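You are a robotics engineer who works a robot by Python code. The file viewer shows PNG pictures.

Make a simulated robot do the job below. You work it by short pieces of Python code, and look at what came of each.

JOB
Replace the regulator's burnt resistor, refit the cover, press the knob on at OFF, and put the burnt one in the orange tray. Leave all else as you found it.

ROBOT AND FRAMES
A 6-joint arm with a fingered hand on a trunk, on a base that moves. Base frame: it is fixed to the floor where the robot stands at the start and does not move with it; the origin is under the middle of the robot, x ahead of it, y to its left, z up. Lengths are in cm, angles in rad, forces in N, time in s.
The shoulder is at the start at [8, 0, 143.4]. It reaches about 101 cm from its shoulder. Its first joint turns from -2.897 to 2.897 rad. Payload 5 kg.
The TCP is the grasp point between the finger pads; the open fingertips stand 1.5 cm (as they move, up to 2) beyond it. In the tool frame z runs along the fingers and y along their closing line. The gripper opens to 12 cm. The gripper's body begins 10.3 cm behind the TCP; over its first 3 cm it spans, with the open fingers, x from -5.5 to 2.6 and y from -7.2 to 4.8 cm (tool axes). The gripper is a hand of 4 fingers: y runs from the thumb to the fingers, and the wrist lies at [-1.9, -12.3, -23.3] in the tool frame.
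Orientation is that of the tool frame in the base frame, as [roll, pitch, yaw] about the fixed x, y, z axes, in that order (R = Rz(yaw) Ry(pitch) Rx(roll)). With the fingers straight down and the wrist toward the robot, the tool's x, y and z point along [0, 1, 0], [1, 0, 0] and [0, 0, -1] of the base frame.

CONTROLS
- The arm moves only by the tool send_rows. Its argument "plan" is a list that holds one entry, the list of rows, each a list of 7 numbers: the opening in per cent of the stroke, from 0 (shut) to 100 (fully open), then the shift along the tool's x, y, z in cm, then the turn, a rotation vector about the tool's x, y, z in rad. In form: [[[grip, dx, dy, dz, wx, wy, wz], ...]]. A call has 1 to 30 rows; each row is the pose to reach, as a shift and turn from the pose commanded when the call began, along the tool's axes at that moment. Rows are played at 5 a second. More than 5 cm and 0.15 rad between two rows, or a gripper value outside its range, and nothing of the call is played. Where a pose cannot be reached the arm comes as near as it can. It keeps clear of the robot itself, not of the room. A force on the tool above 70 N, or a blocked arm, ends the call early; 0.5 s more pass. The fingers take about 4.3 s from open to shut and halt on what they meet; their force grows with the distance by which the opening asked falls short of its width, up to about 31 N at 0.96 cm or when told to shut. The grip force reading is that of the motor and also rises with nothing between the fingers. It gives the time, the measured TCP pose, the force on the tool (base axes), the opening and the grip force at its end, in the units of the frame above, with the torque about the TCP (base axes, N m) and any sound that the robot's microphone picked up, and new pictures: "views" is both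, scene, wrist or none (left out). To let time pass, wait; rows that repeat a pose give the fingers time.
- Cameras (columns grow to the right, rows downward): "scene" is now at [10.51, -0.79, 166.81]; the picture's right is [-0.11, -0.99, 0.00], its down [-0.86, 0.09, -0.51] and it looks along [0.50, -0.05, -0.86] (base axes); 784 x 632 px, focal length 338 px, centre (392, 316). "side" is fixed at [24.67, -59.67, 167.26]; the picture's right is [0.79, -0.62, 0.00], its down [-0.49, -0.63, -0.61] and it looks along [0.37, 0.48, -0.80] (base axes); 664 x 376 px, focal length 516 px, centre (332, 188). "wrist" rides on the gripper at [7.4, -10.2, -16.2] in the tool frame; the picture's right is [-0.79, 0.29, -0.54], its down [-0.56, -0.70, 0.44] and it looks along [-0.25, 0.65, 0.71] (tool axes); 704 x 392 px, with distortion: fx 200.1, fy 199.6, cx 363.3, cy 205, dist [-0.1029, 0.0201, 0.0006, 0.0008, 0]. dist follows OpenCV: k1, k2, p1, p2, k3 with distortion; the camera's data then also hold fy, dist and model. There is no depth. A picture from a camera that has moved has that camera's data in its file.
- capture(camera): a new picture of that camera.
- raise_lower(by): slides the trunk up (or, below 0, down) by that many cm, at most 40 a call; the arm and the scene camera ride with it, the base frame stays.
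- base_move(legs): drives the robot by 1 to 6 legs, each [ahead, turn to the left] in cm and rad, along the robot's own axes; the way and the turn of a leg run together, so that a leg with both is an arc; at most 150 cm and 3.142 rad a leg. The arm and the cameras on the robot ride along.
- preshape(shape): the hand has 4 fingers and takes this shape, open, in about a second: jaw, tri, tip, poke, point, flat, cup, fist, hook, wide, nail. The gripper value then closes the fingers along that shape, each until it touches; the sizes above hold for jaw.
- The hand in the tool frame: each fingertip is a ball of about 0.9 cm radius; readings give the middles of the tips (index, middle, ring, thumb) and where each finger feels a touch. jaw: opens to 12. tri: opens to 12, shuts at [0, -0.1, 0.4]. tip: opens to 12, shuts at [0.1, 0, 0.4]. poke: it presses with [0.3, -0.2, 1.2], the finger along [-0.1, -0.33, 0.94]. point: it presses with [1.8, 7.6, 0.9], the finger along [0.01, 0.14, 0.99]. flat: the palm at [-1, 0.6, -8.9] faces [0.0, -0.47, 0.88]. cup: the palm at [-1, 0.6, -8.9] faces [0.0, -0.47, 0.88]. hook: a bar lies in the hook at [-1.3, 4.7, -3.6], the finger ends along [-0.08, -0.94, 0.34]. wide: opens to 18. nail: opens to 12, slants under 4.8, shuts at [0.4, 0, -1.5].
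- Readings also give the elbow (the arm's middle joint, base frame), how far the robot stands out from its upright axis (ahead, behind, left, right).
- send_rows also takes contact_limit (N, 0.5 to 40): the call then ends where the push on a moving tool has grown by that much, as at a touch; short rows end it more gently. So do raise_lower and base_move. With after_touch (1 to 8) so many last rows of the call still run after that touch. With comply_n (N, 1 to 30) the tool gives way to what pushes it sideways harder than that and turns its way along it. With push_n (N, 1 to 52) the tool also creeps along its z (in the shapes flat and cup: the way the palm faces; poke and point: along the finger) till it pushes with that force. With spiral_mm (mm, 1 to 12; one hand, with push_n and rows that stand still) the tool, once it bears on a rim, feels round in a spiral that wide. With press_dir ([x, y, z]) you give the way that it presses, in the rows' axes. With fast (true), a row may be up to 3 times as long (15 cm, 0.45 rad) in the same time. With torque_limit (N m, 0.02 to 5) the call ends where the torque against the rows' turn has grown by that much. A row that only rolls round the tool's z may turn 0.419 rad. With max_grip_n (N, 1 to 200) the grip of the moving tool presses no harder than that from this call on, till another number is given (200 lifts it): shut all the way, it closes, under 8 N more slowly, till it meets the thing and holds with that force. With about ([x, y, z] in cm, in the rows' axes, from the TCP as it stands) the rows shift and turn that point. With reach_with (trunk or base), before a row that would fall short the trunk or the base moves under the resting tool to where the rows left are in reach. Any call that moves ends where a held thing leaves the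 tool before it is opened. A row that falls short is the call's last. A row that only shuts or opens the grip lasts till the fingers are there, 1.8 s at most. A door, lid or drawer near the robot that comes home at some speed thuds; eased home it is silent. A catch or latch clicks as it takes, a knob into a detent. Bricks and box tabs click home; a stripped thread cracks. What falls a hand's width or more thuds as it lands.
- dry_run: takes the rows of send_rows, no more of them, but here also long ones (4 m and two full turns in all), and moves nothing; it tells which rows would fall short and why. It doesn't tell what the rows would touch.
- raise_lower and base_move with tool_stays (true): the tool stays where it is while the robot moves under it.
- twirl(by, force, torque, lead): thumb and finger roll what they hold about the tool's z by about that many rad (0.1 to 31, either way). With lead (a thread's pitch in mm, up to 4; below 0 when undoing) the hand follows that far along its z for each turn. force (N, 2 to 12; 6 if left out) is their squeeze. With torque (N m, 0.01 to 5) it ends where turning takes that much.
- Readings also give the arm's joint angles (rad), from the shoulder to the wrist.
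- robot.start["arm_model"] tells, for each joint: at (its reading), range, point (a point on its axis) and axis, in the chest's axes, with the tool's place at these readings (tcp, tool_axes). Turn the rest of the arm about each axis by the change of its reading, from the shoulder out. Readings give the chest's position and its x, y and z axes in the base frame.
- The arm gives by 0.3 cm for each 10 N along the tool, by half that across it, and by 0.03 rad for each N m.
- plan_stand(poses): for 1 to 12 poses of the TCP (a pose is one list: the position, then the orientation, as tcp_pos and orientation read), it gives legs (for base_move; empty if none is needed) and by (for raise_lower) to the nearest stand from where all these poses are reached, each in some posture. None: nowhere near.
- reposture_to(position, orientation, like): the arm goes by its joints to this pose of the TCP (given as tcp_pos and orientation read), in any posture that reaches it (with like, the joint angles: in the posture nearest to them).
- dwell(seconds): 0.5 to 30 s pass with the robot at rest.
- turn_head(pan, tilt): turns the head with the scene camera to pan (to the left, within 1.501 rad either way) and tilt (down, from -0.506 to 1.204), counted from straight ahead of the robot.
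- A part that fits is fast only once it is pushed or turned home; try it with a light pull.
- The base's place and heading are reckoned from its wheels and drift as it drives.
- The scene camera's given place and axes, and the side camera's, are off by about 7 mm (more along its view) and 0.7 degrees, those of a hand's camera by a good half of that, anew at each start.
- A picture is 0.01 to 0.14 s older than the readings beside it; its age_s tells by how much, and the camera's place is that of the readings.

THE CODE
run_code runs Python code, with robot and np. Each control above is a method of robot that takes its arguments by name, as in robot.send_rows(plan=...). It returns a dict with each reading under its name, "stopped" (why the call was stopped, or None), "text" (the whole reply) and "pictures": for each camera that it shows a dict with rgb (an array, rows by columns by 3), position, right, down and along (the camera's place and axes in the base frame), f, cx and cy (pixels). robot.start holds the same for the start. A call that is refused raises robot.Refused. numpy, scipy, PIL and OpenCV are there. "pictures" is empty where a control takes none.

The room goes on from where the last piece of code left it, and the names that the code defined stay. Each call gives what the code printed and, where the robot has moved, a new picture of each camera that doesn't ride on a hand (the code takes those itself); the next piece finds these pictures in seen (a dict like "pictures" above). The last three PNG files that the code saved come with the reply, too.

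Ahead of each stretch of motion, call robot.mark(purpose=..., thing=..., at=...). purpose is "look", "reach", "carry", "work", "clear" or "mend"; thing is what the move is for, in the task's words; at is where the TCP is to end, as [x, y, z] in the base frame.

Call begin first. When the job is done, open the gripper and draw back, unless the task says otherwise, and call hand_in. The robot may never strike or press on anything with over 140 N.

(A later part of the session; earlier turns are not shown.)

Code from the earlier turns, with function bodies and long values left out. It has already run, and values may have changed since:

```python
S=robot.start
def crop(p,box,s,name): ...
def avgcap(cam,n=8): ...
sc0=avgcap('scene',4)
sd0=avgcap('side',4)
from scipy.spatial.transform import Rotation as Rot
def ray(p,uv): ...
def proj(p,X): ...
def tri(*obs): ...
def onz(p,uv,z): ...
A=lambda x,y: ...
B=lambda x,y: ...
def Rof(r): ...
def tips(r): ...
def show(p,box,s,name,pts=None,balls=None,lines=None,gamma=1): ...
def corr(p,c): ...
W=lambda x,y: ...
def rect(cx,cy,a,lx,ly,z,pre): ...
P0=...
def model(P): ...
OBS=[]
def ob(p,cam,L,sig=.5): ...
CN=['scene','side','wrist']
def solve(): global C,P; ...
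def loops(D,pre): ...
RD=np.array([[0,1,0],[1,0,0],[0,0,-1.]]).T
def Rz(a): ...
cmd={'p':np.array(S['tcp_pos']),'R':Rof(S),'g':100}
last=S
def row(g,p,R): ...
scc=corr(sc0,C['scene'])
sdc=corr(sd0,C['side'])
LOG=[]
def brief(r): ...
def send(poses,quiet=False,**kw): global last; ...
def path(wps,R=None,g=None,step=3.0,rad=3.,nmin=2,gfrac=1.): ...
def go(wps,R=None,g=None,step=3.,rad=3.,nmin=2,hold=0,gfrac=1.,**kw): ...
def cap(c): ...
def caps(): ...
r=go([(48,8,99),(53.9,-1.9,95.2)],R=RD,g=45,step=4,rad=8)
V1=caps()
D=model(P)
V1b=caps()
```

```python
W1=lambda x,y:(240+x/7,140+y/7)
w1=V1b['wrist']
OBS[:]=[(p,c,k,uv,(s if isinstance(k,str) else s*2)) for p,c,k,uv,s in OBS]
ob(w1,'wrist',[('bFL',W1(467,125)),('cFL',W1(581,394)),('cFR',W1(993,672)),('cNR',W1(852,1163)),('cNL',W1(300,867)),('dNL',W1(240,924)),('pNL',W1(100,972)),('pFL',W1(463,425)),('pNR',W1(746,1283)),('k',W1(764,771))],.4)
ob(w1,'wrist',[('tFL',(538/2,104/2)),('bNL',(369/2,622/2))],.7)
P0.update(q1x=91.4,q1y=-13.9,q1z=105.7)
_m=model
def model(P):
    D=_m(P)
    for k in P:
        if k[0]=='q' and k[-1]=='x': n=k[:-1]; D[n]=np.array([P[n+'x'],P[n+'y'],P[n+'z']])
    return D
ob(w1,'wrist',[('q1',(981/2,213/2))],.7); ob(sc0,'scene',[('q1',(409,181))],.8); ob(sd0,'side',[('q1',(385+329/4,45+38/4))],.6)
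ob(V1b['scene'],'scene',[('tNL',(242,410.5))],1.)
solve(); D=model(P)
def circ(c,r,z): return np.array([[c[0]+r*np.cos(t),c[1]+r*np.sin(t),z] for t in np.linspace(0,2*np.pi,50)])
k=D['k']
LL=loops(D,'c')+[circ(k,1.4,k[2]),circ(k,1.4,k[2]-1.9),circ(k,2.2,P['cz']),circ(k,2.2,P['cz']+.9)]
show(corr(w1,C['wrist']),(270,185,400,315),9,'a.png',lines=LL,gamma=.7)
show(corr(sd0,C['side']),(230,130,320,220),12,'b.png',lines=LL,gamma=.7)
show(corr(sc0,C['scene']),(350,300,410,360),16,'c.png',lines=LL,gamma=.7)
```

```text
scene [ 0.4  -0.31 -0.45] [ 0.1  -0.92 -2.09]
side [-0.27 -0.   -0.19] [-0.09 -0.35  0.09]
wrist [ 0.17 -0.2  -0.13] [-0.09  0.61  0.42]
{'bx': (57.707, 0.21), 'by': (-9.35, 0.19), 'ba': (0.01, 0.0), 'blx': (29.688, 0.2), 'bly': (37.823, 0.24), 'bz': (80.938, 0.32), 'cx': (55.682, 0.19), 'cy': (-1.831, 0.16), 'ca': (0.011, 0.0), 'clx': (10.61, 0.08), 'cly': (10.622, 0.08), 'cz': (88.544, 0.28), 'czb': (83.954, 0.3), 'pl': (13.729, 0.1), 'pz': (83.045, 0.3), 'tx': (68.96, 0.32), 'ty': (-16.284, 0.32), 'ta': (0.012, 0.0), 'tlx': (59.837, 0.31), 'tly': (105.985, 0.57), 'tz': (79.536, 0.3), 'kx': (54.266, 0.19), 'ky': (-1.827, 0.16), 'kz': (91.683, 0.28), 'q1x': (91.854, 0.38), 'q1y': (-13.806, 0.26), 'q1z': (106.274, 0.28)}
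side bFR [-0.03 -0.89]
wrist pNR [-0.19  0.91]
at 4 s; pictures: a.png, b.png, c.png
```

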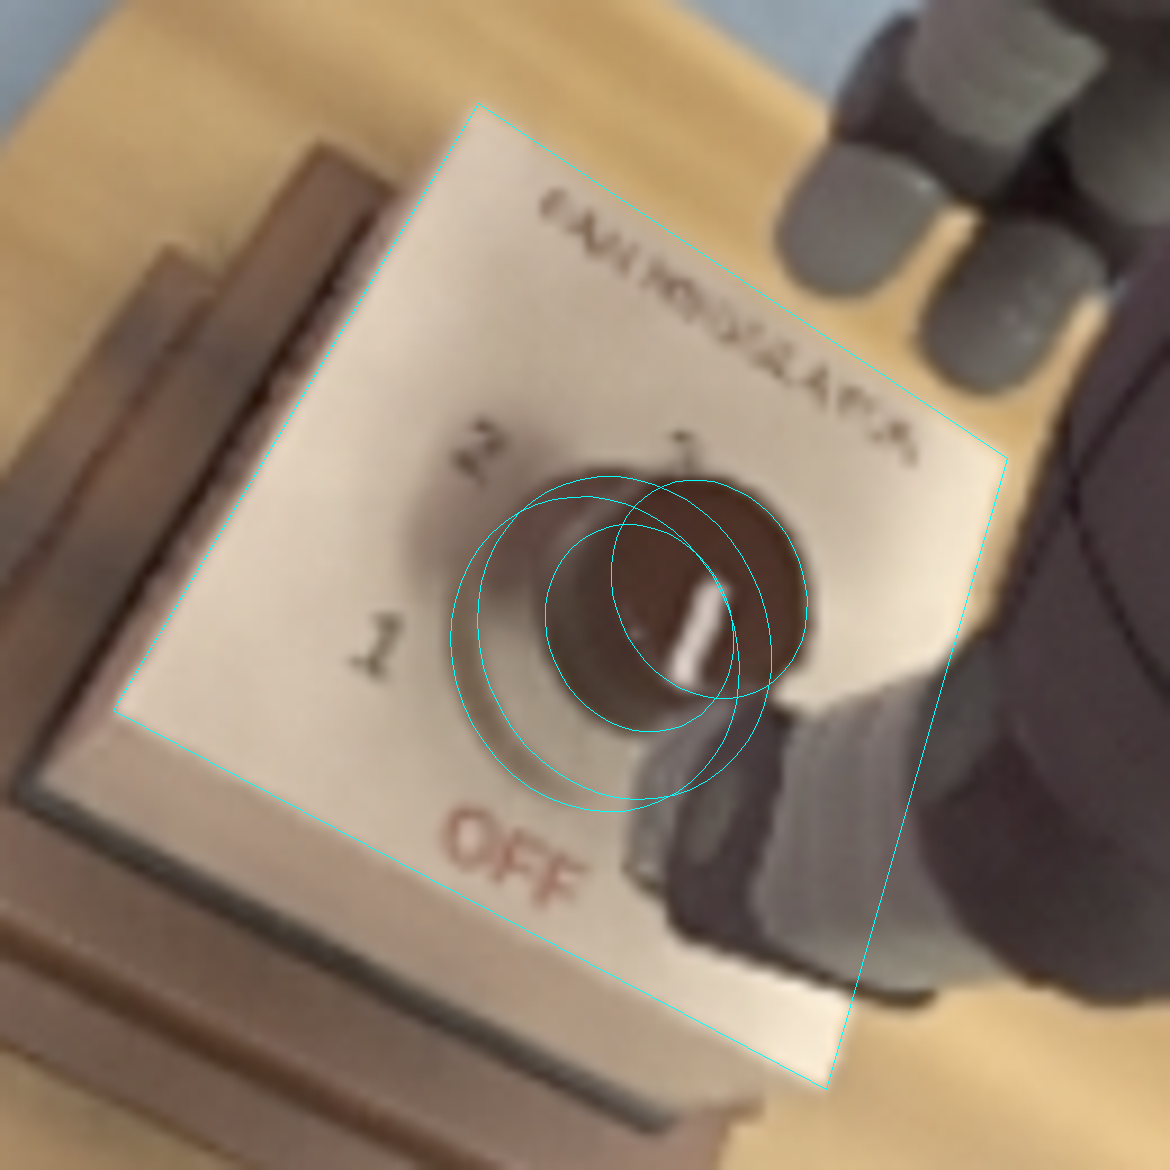

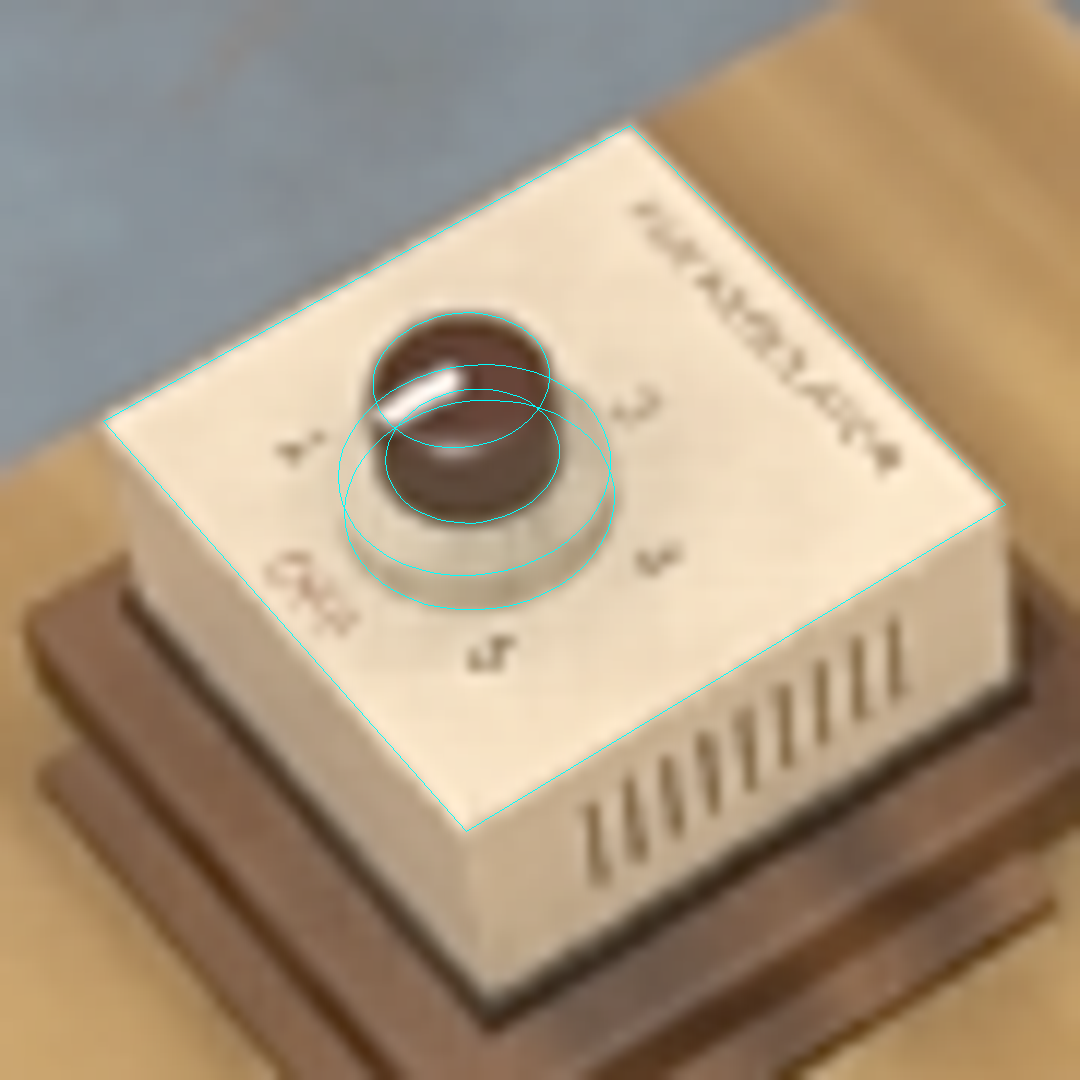

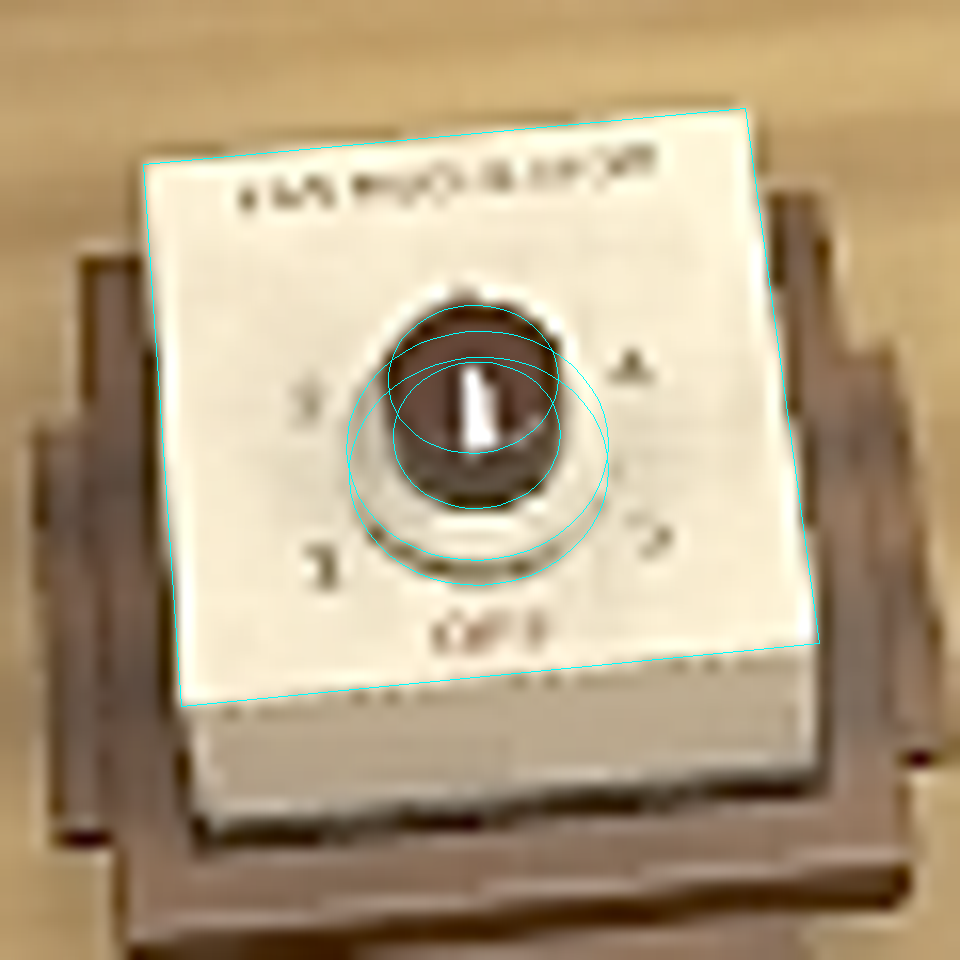

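```python
r=go([(54.1,-1.85,91.1)],g=40,step=1.5,contact_limit=4)
V2=caps(); r2=r
def look(V,r,LL=None,pts=None,wb=(270,150,450,320),sb=None,g=.7):
    show(corr(V['wrist'],C['wrist']),wb,7,'a.png',lines=LL,pts=pts,balls=tips(r),gamma=g)
    if sb is None:
        u,v=proj(corr(V['side'],C['side']),r['tcp_pos']).astype(int); sb=(u-60,v-50,u+60,v+65)
    show(corr(V['side'],C['side']),sb,9,'b.png',lines=LL,pts=pts,balls=tips(r),gamma=g)
look(V2,r,loops(D,'c')+[circ(k,1.45,k[2])])
```

```text
t 5.9 stop None tcp [54.02, -1.72, 91.15] ori [-3.14, 0.001, 1.57] F [-0.1, 0.3, 0.0] T [-0.03, 0.02, 0.0] w 4.82 ff 0.1
    fingertips: [[1.09, 3.29, 0.53], [-1.15, 3.28, 0.47], [-3.29, -1.0, -6.48], [-0.05, -3.44, 0.42]]
    joint angles: [0.108, -0.045, 0.0, 2.087, 0.066, -1.4, -0.099]
    joints allow a turn about the tool's z of: [1.396, -1.396]
at 6 s; pictures: scene, side, a.png, b.png
```

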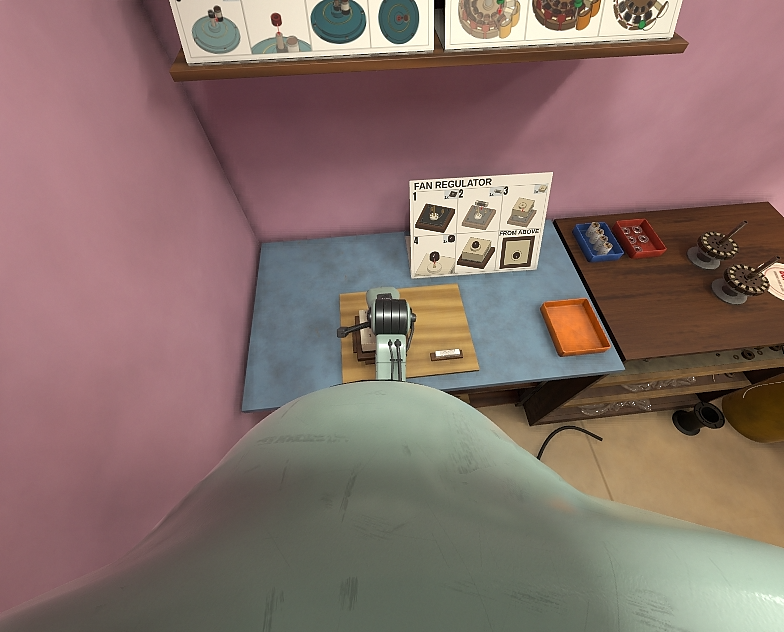

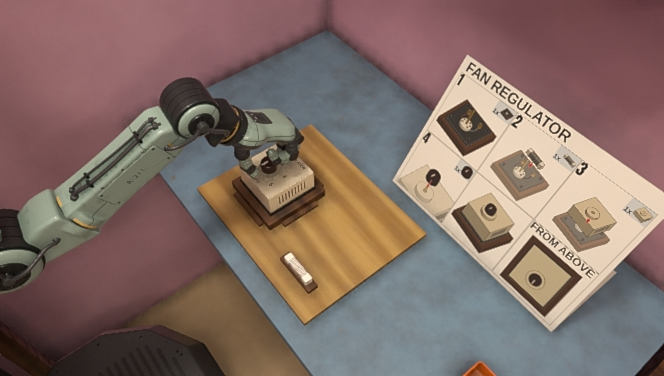

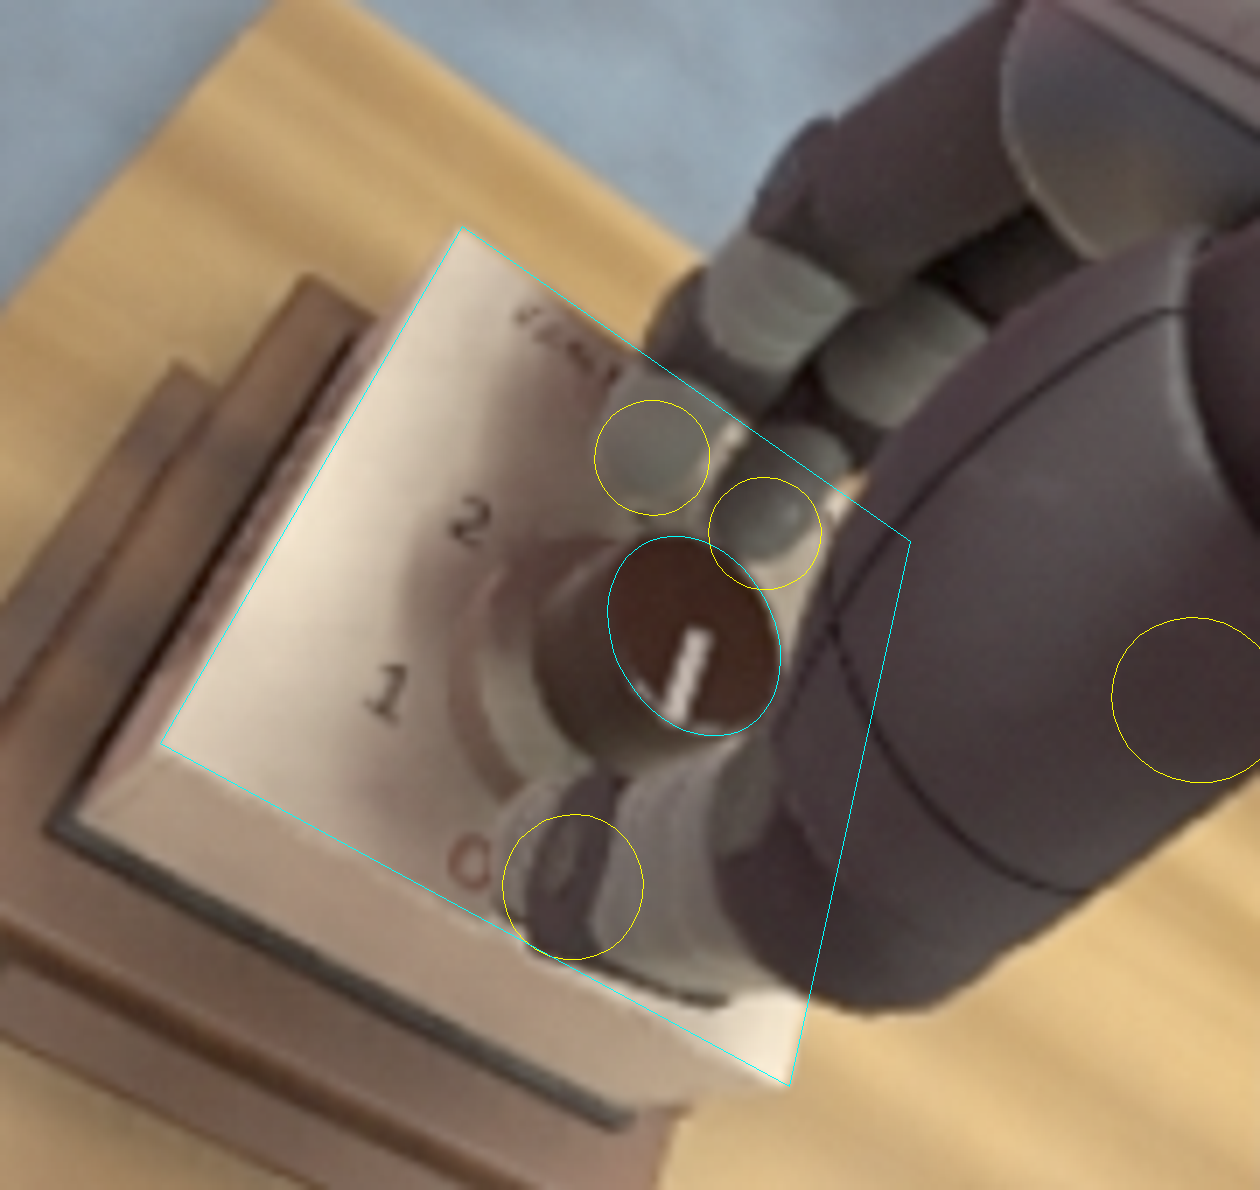

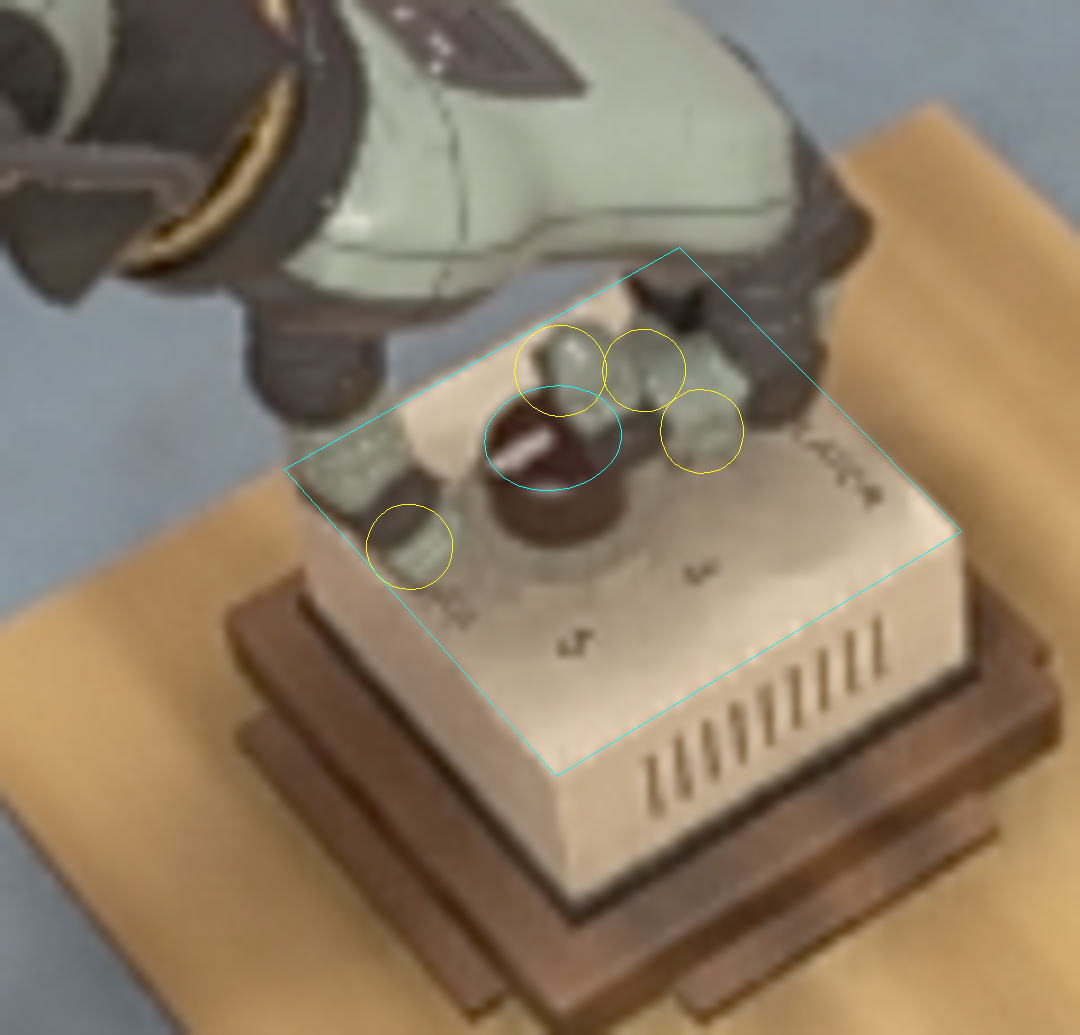

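```python
p=cmd['p']+[0.05,-0.08,0]
r=send([(30,p,RD),(0,p,RD),(0,p,RD),(0,p,RD)],max_grip_n=20)
V3=caps(); r3=r
print(tips(r))
look(V3,r,loops(D,'c')+[circ(k,1.45,k[2])])
```

```text
t 8.4 stop None tcp [54.12, -1.76, 91.17] ori [3.141, 0.001, 1.57] F [-2.2, 0.2, 0.0] T [0.04, -0.04, -0.03] w 2.43 ff 19.1
    mean force: [-1.89, 0.55, 0.14]
    fingertips: [[1.12, 1.83, 0.49], [-1.26, 1.88, 0.37], [-3.24, -0.71, -7.53], [-0.01, -2.45, 0.31]]
    touch: [[0.68, 1.68, 1.04], [-0.76, 1.31, 0.25], -, [-0.12, -1.76, 0.3]]
    joint angles: [0.112, -0.047, 0.0, 2.087, 0.068, -1.398, -0.099]
    joints allow a turn about the tool's z of: [1.396, -1.396]
[[55.95 -0.64 90.68]
 [56.   -3.02 90.8 ]
 [53.4  -4.99 98.7 ]
 [51.67 -1.77 90.86]]
at 8 s; pictures: scene, side, a.png, b.png
```

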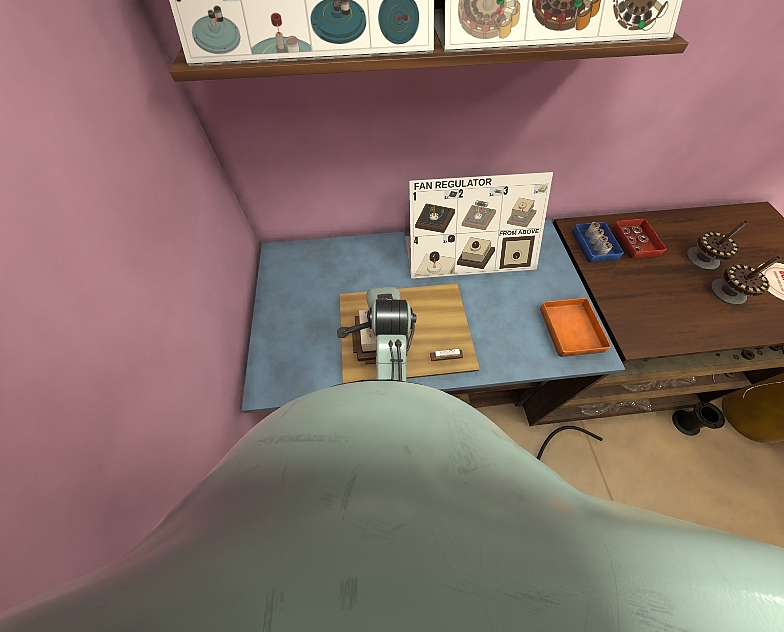

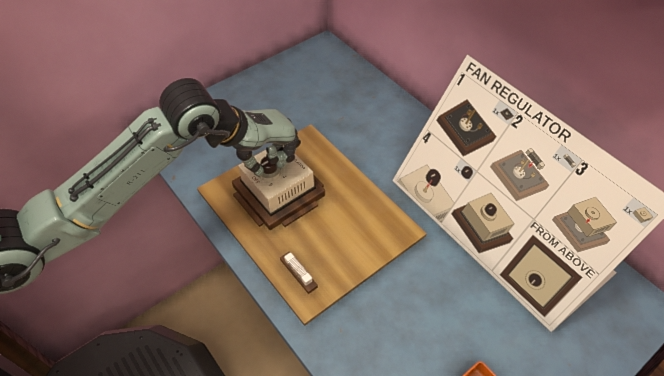

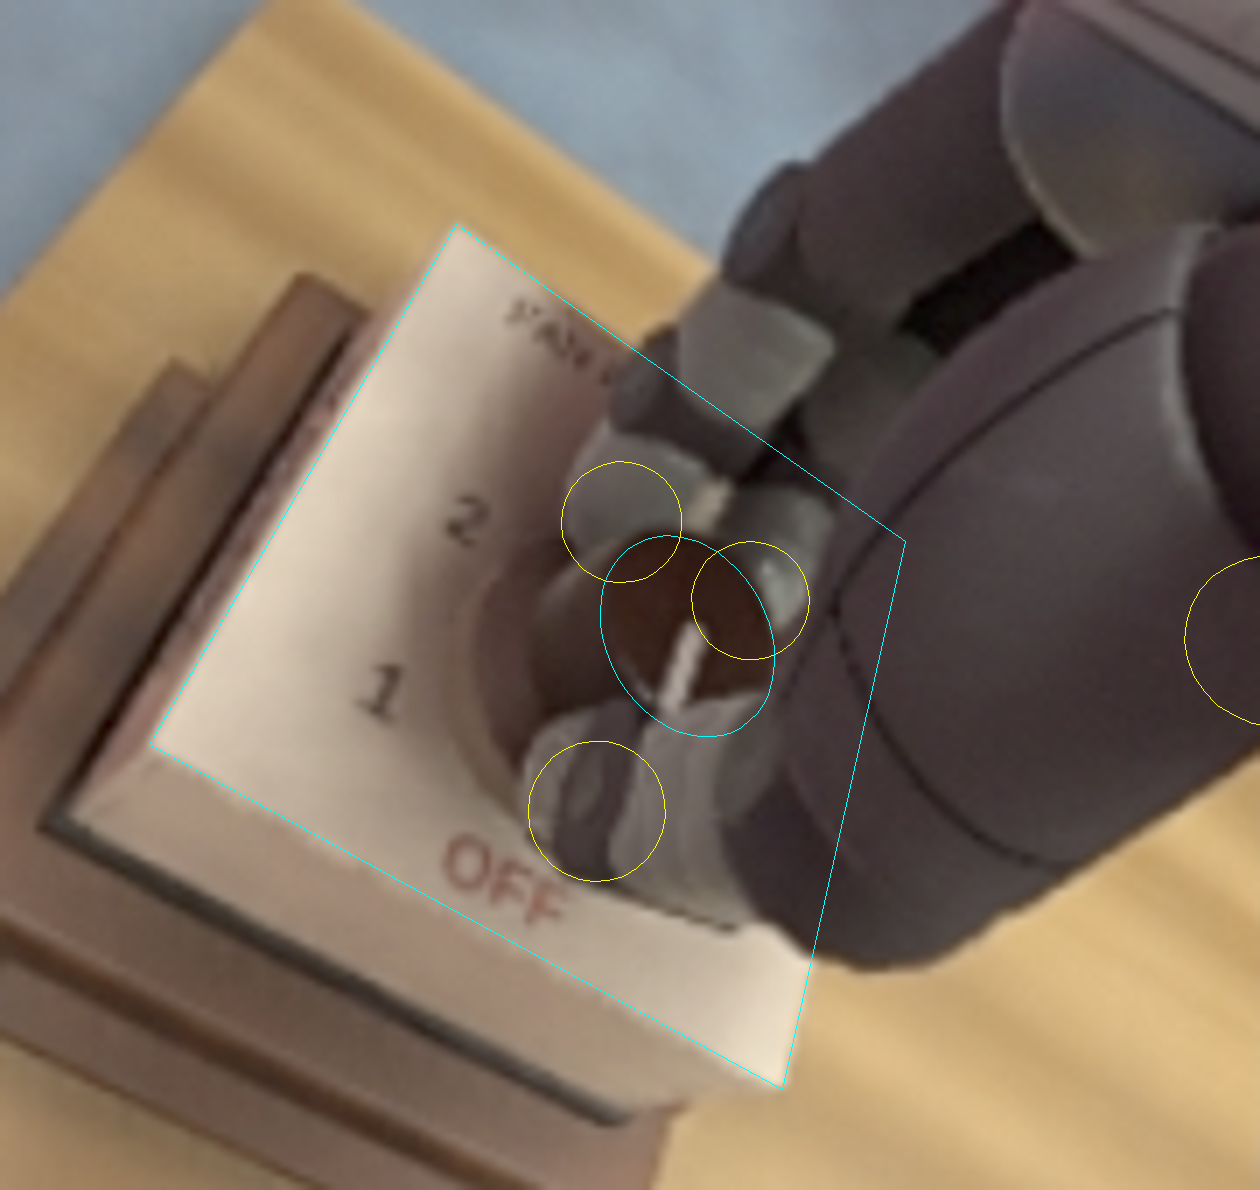

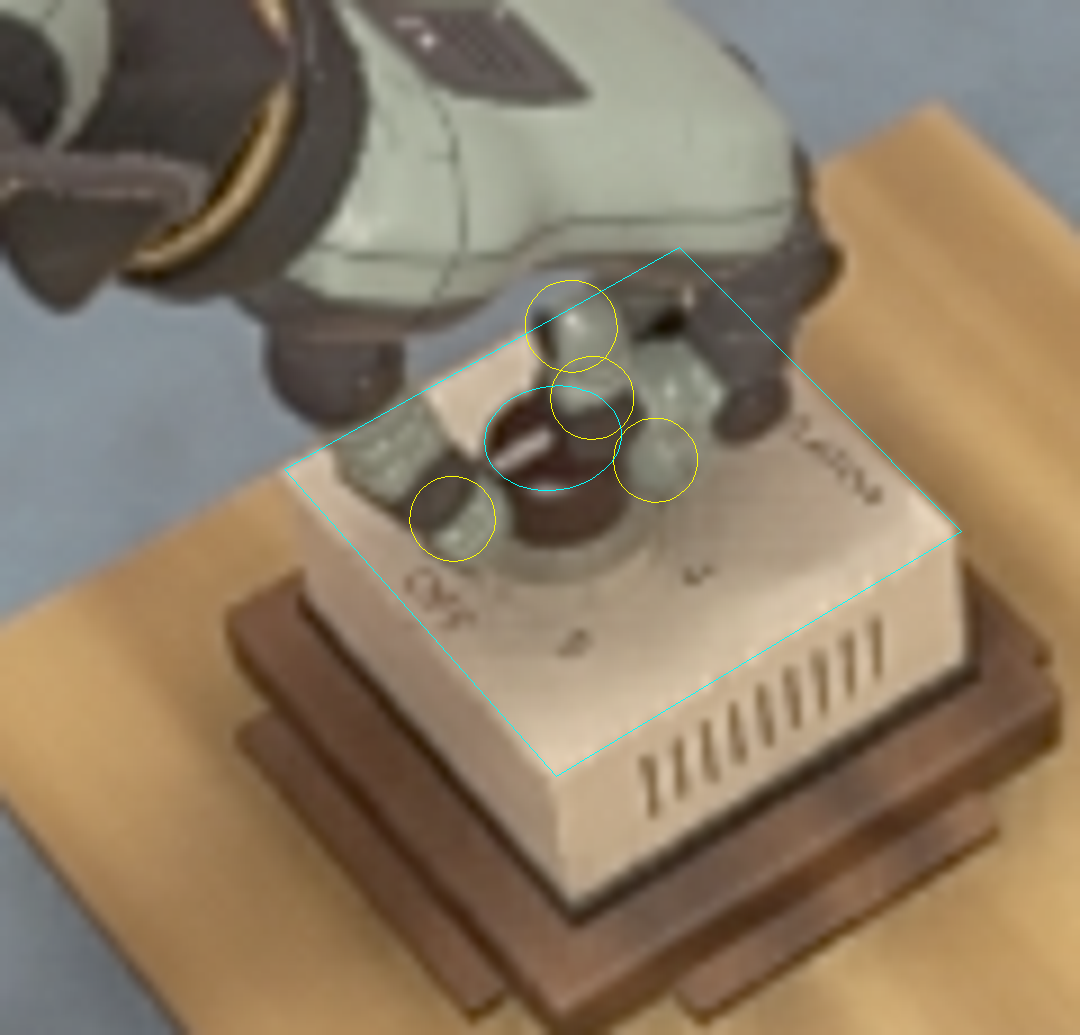

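```python
KG=np.array(r3['tcp_pos']); KGc=cmd['p'].copy()
robot.mark(purpose='work',thing='knob',at=[54.1,-1.9,94.3])
p=cmd['p']+[-.05,0,0]
r=send([(0,p+[0,0,z],RD) for z in (.2,.45,.75,1.1,1.5,2,2.6,3.2)],contact_limit=25)
V4=caps(); r4=r
look(V4,r,loops(D,'cp')+[circ(k,1.45,k[2])])
```

```text
t 10.5 stop None tcp [54.07, -1.92, 94.57] ori [-3.14, 0.001, 1.57] F [-0.3, 0.5, 0.4] T [-0.02, 0.01, 0.02] w 2.49 ff 13.9
    fingertips: [[1.12, 1.83, 0.49], [-1.12, 1.97, 0.37], [-3.26, -0.51, -7.82], [-0.04, -2.37, 0.27]]
    touch: [[0.7, 1.29, 0.47], [-0.76, 1.43, 0.45], -, [-0.14, -1.62, 0.28]]
    joint angles: [0.112, -0.014, 0.0, 2.157, 0.066, -1.501, -0.094]
    joints allow a turn about the tool's z of: [1.396, -1.396]
    heard: pop
at 11 s; pictures: scene, side, a.png, b.png
```

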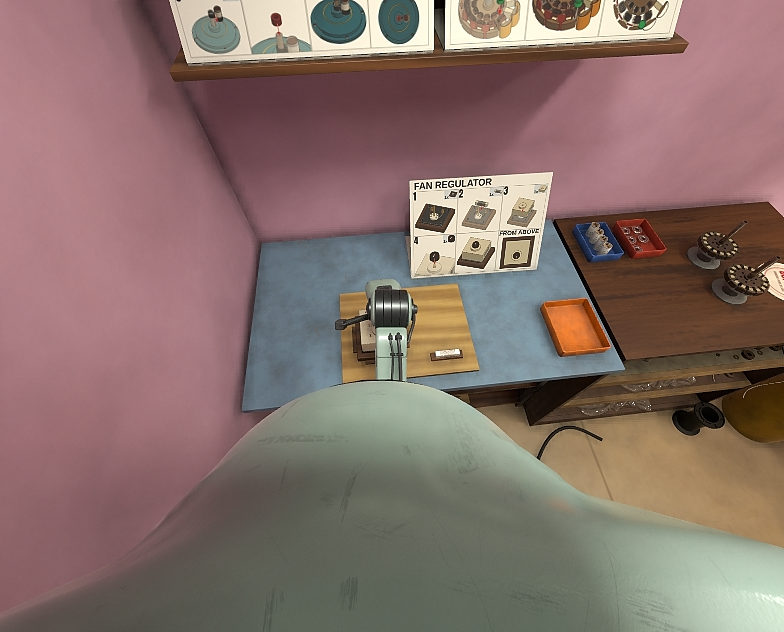

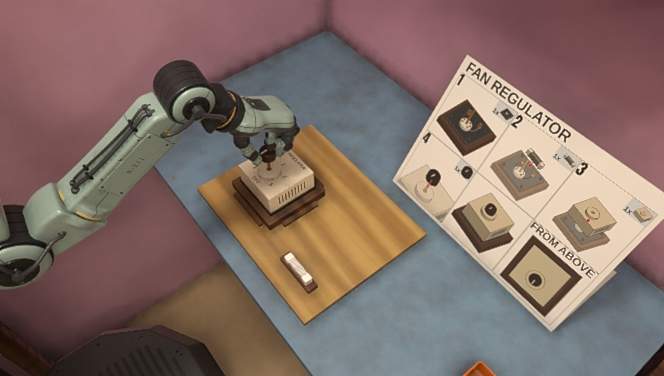

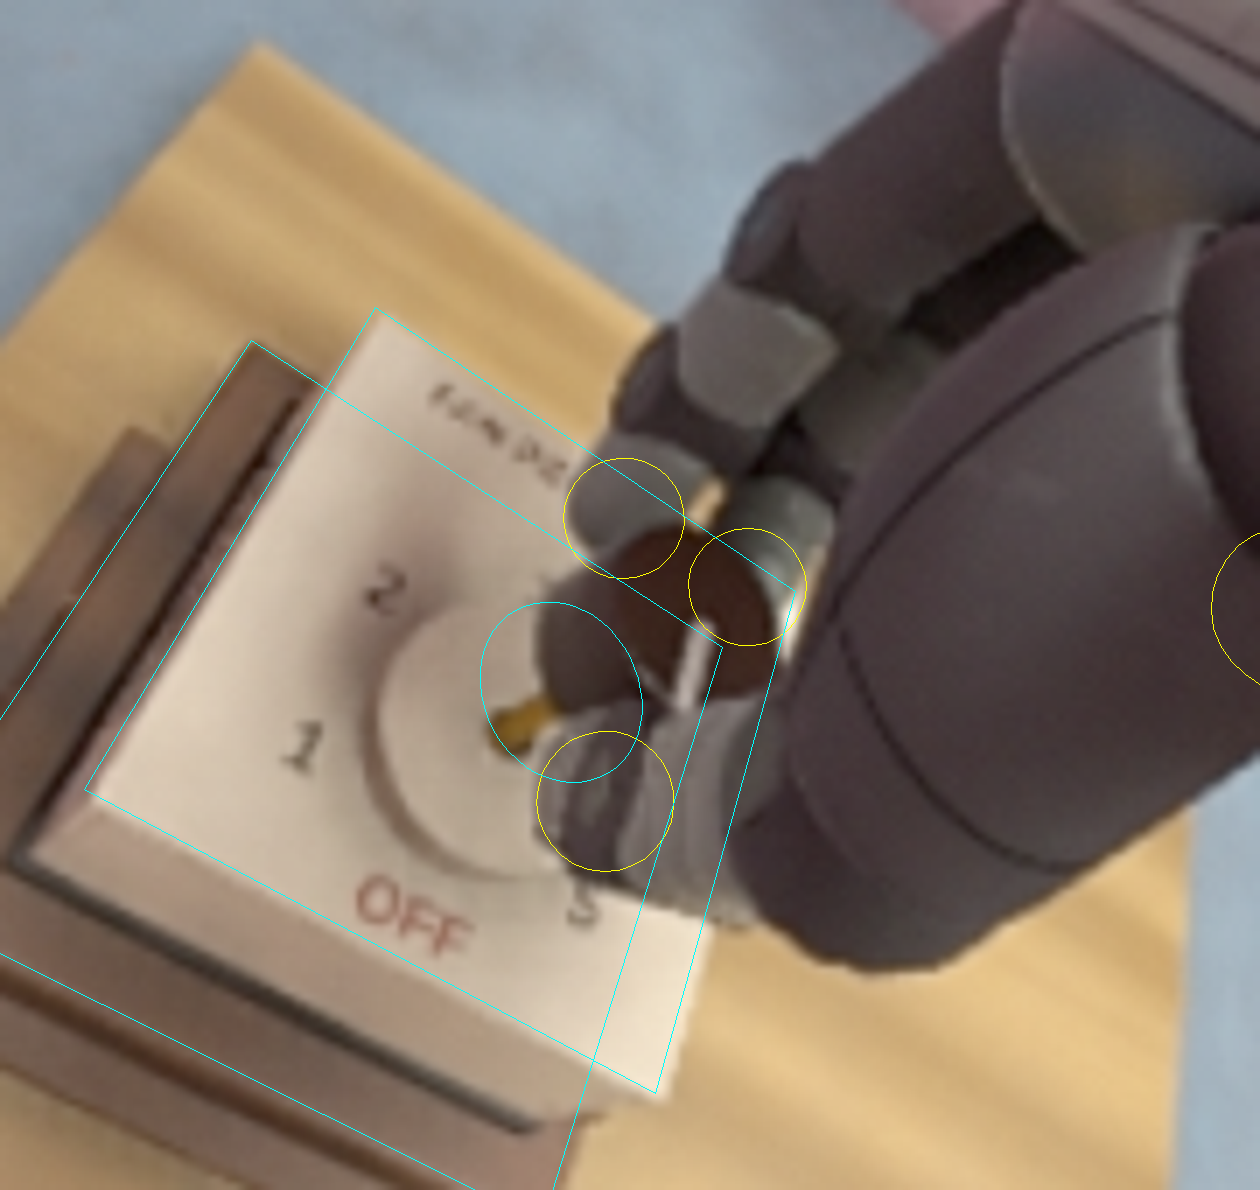

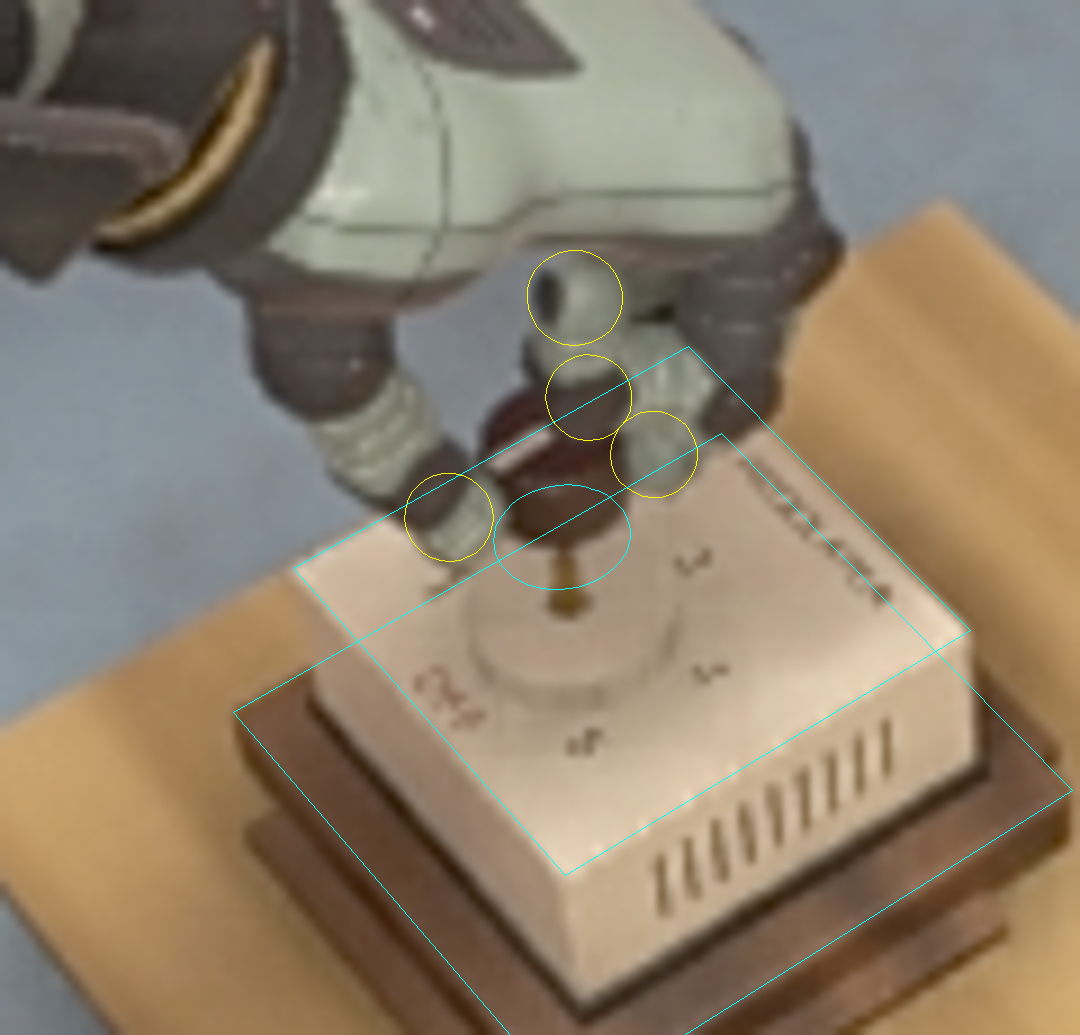

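```python
robot.mark(purpose='carry',thing='knob',at=[63,-17,82.6])
r=go([(55,-4,96),(63,-17,93),(63,-17,84)],step=3.5,rad=5)
V5=caps(); r5=r
r=send([(0,np.array([63,-17,z]),RD) for z in (83.6,83.3,83.05,82.85,82.7,82.55,82.4,82.25,82.1,81.95)],contact_limit=2)
V6=caps(); r6=r
look(V6,r)
```

```text
t 12.9 stop None tcp [62.98, -16.98, 84.09] ori [-3.139, 0.0, 1.57] F [0.1, 0.2, 0.1] T [-0.05, 0.01, -0.01] w 2.3 ff 14.5
    fingertips: [[1.22, 1.84, 0.48], [-1.33, 1.86, 0.41], [-3.26, -0.51, -7.82], [-0.01, -2.42, 0.35]]
    touch: [[0.85, 1.35, 0.51], [-0.71, 1.37, 0.41], -, [-0.05, -1.65, 0.35]]
    joint angles: [0.417, 0.218, 0.0, 1.55, 0.267, -1.18, -0.443]
    joints allow a turn about the tool's z of: [2.618, -1.745]
t 15.0 stop stopped in row 8: the force on the tool changed by as much as was asked; the commanded pose now lies on the row's line, as far along as the tool got tcp [63.13, -16.78, 82.71] ori [-3.139, 0.001, 1.57] F [0.5, -0.5, 0.9] T [-0.01, 0.02, 0.01] w 2.29 ff 16.0
    fingertips: [[1.12, 1.82, 0.58], [-1.33, 1.86, 0.41], [-3.26, -0.51, -7.82], [-0.01, -2.42, 0.35]]
    touch: [[0.72, 1.27, 0.52], [-0.82, 1.33, 0.4], -, [-0.06, -1.71, 0.38]]
    joint angles: [0.415, 0.216, 0.0, 1.513, 0.269, -1.141, -0.452]
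    joints allow a turn about the tool's z of: [2.618, -1.571]
    stopped in row 8: the force on the tool changed by as much as was asked; the commanded pose now lies on the row's line, as far along as the tool got
at 15 s; pictures: scene, side, a.png, b.png
```

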